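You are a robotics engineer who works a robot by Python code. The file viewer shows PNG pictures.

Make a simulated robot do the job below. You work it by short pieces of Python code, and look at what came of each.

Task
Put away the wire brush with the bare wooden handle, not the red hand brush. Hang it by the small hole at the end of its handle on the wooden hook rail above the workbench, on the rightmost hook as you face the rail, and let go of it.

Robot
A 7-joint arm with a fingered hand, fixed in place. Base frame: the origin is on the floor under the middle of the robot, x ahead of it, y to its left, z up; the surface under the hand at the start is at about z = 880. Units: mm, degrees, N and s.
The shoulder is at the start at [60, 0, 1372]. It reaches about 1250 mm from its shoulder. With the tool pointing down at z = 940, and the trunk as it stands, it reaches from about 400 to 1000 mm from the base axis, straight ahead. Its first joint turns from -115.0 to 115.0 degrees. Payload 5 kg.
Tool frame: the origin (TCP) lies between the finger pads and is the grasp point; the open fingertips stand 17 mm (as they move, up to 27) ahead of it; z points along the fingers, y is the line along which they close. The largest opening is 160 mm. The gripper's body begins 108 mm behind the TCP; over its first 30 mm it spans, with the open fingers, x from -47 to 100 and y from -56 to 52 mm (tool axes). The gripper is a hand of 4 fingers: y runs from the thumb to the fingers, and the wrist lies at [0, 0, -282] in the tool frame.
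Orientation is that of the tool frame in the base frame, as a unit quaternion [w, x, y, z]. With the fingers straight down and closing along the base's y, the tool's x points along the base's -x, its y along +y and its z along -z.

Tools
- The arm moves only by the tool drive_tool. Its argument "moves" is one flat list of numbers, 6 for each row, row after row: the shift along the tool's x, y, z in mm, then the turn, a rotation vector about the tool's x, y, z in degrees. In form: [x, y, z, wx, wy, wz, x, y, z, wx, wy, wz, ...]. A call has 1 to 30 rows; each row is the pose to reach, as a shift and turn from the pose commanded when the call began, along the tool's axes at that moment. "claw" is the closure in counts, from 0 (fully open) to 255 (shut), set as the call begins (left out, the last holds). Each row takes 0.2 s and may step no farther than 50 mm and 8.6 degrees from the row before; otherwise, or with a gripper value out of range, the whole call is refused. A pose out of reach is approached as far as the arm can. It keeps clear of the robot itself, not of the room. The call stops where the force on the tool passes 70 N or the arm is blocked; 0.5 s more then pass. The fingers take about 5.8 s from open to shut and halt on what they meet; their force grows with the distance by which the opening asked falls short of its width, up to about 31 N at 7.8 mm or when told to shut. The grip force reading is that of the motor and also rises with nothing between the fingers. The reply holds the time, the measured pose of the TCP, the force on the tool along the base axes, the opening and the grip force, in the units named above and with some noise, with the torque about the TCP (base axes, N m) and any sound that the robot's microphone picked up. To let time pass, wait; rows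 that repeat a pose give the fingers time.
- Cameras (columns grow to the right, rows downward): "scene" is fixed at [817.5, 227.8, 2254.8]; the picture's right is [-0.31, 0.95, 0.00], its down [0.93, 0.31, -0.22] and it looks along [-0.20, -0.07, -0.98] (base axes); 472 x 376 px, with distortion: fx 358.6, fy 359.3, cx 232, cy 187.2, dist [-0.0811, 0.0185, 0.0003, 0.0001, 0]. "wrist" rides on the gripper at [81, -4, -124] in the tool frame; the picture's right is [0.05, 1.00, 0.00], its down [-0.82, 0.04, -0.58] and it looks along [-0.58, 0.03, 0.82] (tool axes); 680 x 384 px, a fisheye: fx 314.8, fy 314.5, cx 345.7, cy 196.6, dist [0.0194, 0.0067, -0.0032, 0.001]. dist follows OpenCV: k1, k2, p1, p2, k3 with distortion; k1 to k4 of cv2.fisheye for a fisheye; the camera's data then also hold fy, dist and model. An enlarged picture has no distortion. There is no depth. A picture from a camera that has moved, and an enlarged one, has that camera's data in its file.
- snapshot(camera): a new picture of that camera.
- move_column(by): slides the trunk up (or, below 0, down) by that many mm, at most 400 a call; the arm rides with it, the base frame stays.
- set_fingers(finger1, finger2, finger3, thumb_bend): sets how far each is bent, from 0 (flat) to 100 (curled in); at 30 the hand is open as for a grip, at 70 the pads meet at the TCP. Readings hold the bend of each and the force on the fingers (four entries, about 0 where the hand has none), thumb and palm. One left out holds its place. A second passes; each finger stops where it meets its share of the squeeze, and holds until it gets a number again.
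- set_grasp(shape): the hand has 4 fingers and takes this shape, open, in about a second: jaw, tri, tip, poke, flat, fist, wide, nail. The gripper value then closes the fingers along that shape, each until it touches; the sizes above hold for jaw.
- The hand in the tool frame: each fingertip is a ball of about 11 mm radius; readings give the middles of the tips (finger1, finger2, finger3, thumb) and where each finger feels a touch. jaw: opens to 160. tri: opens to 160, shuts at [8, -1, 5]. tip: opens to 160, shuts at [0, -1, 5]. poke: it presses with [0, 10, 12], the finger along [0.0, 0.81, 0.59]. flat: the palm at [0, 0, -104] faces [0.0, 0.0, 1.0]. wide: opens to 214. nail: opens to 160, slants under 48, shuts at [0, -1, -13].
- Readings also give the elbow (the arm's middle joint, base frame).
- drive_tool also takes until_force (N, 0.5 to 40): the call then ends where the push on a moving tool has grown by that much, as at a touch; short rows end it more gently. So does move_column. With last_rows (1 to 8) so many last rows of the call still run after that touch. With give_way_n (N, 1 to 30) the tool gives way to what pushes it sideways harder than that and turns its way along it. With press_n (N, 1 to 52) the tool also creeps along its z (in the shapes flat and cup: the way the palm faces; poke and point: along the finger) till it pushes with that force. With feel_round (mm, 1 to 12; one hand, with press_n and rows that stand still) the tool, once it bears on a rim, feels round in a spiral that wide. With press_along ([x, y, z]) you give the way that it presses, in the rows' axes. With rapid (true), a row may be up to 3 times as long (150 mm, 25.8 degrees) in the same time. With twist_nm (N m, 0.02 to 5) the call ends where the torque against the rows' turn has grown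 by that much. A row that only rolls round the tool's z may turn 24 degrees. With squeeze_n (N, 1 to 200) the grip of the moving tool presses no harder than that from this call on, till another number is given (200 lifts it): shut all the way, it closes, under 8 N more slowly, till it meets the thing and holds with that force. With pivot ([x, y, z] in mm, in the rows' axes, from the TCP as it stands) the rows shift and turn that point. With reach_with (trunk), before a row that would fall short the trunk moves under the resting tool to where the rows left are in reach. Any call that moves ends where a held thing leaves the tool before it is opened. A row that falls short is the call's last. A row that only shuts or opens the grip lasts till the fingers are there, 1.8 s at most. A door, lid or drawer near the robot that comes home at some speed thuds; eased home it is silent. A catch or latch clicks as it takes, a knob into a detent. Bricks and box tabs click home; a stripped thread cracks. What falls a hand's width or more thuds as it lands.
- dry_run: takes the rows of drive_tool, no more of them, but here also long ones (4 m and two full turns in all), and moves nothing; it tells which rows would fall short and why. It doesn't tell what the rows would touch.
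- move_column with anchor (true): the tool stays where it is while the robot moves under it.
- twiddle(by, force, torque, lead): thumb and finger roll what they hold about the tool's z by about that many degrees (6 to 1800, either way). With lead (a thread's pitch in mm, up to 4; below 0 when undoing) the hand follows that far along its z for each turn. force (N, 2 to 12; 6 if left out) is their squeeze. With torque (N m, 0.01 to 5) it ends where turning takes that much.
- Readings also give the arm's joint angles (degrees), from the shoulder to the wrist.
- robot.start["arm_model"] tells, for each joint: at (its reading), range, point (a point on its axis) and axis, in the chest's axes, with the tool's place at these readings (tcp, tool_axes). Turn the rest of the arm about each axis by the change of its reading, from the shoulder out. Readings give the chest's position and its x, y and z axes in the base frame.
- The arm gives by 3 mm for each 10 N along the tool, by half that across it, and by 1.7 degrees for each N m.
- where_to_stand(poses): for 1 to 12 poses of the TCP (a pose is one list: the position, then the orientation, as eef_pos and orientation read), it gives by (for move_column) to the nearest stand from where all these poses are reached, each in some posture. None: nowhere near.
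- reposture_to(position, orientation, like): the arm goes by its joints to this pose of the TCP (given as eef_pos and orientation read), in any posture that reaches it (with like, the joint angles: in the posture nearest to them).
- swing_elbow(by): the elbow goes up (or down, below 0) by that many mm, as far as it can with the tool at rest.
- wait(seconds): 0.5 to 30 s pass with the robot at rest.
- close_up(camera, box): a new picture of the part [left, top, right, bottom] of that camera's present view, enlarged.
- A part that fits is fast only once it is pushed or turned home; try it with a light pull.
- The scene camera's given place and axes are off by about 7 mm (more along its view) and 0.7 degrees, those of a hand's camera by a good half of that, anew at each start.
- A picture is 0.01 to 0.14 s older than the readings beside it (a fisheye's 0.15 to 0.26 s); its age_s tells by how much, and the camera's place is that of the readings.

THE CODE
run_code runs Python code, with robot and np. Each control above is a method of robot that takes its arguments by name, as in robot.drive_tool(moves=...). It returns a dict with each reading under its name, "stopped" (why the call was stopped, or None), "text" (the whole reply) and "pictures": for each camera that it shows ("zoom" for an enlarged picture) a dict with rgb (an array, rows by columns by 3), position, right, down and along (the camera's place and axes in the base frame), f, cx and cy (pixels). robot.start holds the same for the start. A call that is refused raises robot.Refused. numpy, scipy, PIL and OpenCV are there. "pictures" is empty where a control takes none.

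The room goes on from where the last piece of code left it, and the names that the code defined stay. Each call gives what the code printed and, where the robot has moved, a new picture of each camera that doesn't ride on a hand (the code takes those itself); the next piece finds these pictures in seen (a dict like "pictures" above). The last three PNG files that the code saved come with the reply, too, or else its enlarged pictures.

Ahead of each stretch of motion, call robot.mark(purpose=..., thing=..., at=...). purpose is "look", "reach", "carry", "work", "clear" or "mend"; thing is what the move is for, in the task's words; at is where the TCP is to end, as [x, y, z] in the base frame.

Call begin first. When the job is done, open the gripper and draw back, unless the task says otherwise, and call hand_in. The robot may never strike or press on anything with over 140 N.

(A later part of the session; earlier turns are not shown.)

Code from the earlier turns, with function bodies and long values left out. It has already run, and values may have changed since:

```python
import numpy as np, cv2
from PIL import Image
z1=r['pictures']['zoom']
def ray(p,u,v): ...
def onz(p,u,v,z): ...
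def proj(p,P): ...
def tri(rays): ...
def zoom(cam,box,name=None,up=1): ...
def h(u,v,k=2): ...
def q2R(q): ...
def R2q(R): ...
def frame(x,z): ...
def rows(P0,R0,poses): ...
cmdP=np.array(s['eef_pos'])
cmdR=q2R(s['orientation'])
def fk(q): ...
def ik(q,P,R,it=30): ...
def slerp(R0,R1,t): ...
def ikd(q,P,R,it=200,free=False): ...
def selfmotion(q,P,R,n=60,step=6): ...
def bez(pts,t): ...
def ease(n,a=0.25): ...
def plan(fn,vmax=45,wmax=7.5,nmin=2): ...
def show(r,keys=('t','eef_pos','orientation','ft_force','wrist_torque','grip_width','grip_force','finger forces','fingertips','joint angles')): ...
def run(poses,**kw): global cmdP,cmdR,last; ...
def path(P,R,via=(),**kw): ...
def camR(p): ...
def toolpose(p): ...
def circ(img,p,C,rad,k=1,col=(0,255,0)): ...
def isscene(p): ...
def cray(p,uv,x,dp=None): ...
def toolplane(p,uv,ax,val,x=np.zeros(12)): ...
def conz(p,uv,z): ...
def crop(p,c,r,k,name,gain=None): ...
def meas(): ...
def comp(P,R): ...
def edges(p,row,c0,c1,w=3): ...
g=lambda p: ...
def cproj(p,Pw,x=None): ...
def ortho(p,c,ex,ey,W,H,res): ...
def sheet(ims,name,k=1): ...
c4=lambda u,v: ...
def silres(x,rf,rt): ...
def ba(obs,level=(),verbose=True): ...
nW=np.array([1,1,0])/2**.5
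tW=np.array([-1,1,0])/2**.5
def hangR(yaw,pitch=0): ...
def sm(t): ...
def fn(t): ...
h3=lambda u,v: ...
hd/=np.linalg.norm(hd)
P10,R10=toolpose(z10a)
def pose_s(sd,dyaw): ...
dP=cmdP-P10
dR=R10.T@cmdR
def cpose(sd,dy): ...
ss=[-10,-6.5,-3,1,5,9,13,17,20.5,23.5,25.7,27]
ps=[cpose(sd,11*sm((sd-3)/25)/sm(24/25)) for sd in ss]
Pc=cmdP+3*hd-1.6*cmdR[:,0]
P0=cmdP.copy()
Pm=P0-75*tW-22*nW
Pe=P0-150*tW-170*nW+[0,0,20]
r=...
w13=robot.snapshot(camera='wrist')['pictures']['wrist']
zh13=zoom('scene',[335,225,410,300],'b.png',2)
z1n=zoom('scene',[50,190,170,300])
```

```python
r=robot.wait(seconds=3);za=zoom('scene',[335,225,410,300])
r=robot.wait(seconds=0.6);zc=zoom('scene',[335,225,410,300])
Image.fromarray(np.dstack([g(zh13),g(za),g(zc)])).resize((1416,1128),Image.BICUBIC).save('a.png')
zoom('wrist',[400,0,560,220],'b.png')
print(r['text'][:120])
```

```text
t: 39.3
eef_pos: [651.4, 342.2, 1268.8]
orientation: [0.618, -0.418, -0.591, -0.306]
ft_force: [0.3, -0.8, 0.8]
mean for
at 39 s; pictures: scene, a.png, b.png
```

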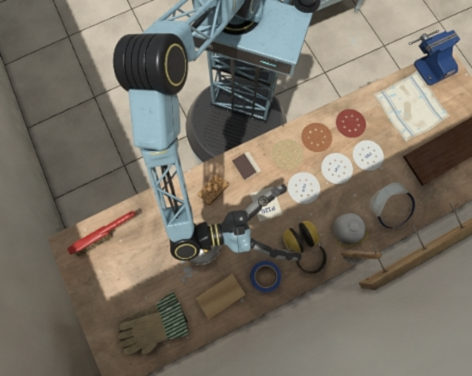

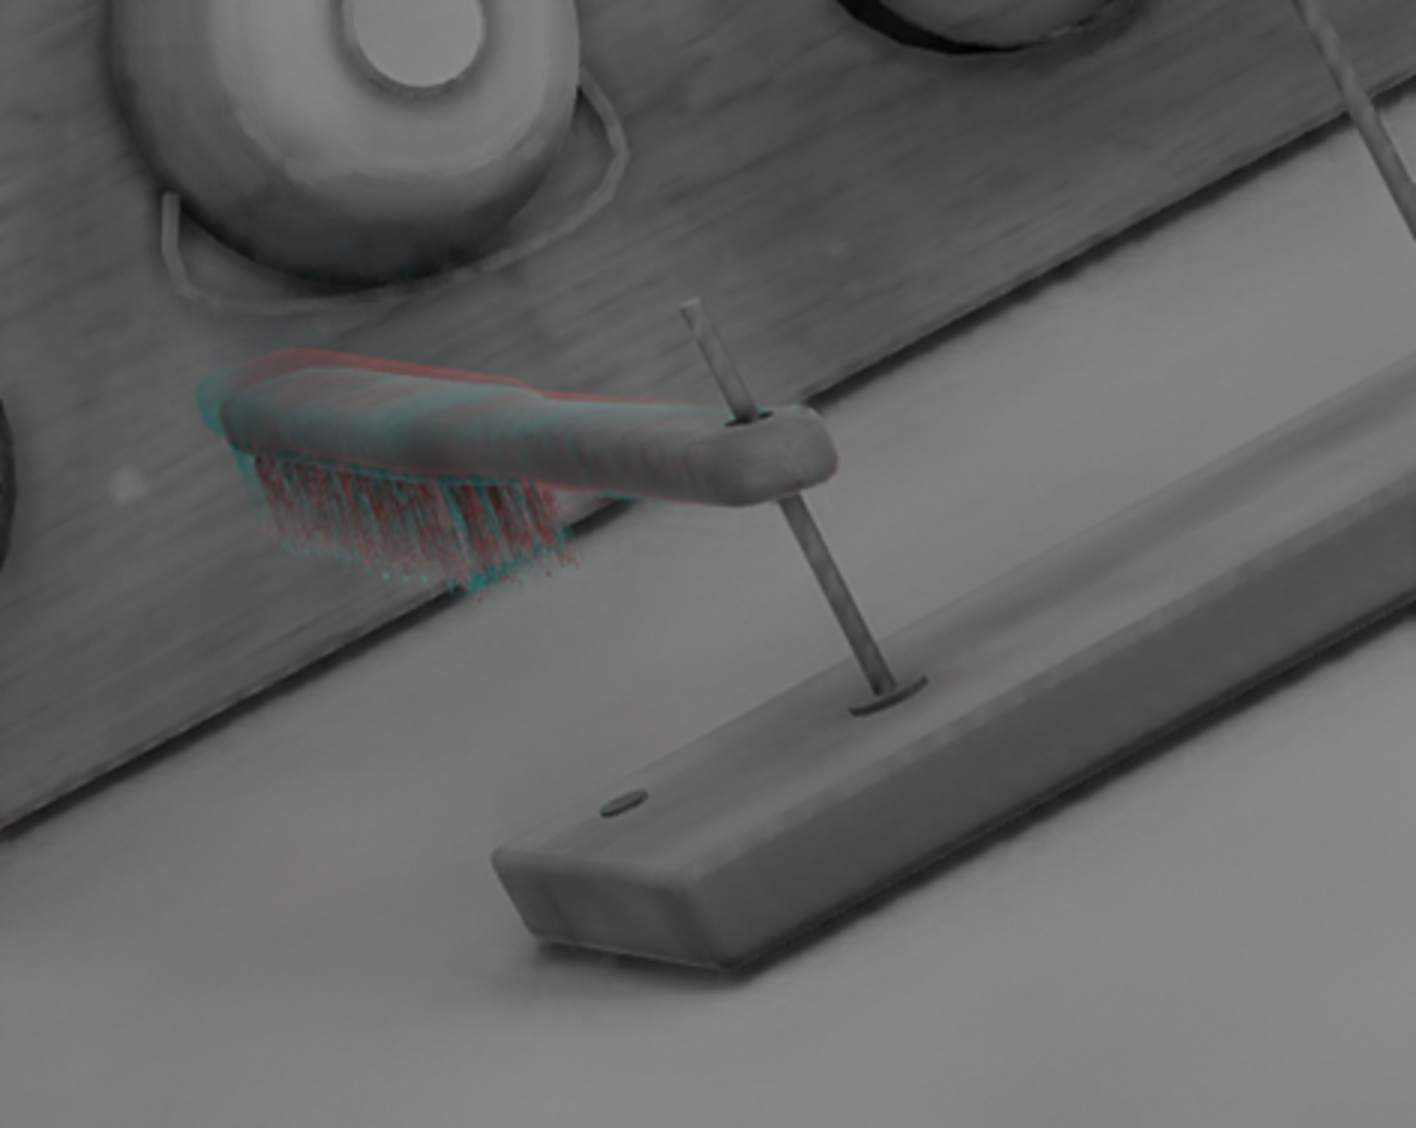

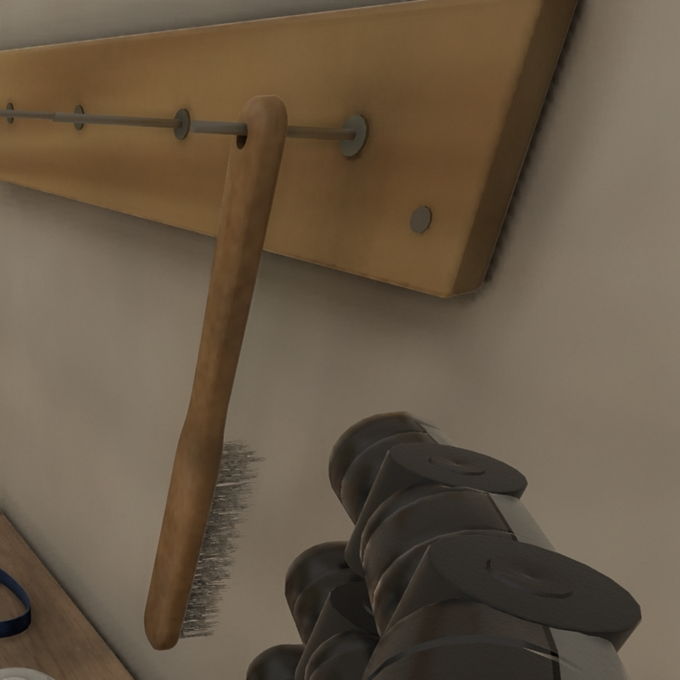

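```python
r=robot.wait(seconds=5);zd=zoom('scene',[335,225,410,300])
r=robot.wait(seconds=0.5);ze=zoom('scene',[335,225,410,300])
Image.fromarray(np.dstack([g(zc),g(zd),g(ze)])).resize((1416,1128),Image.BICUBIC).save('a.png')
```

```text
at 45 s; pictures: scene, a.png
```

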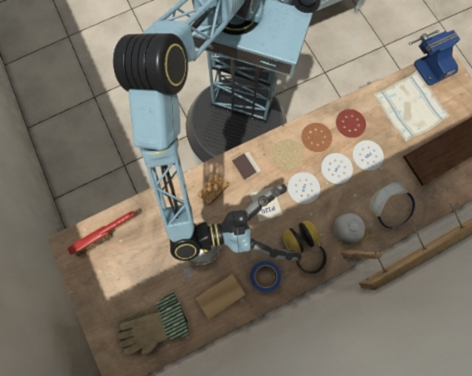

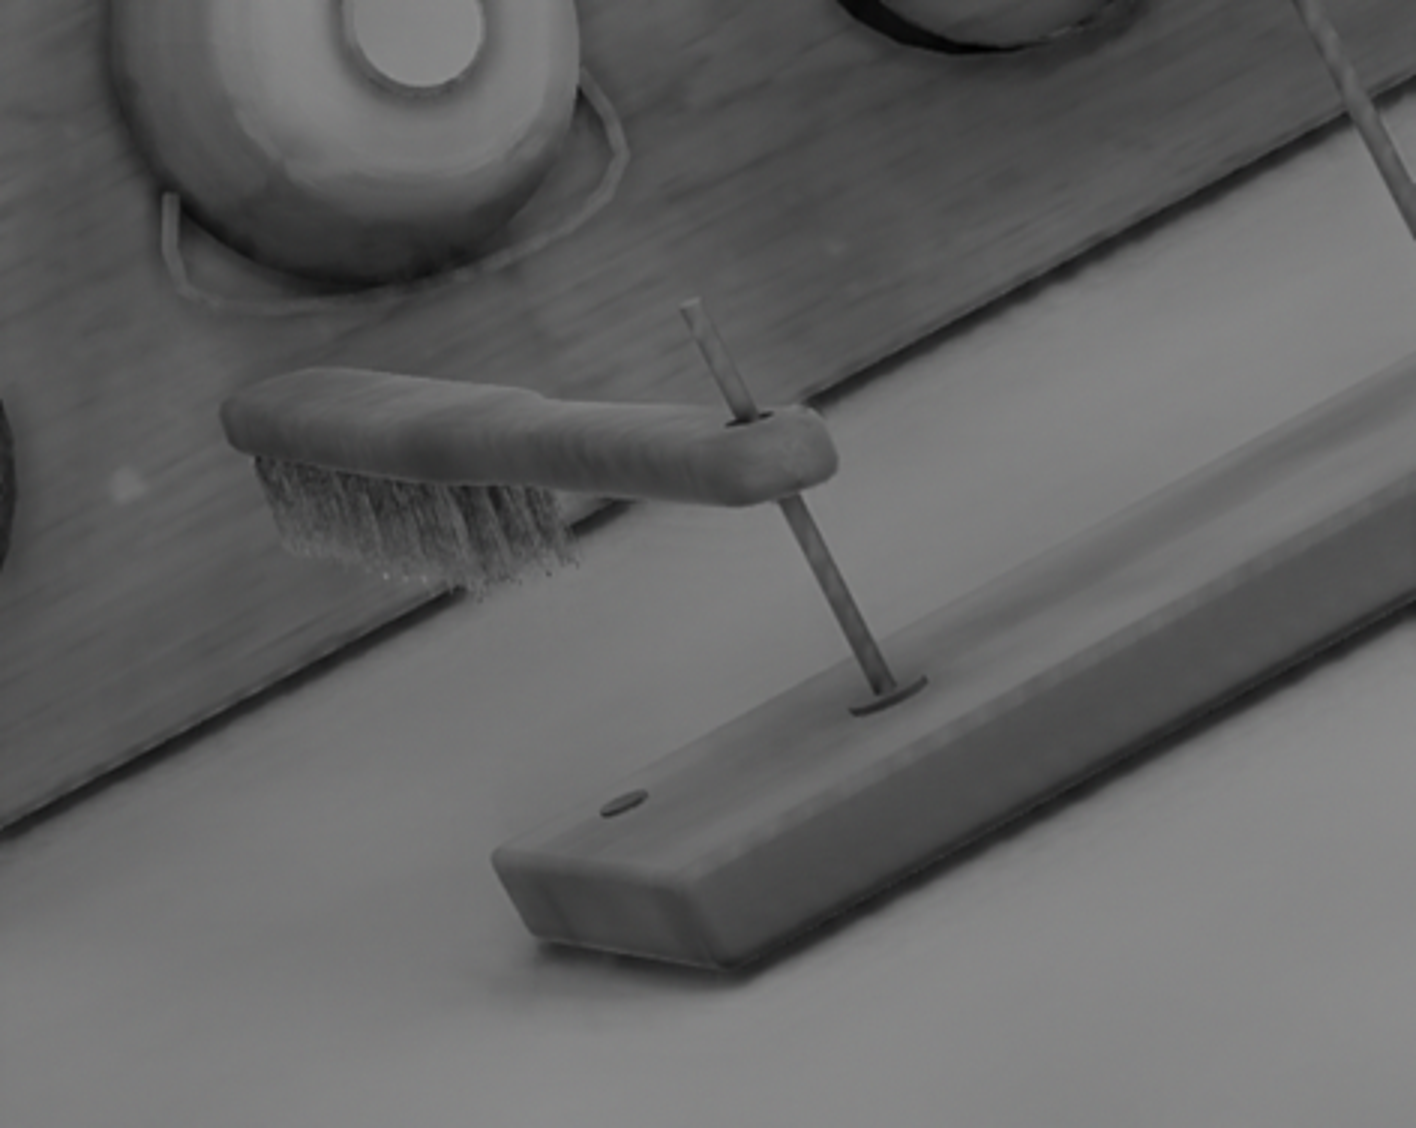

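Request:
hand_in()

```text
Handed in.
```

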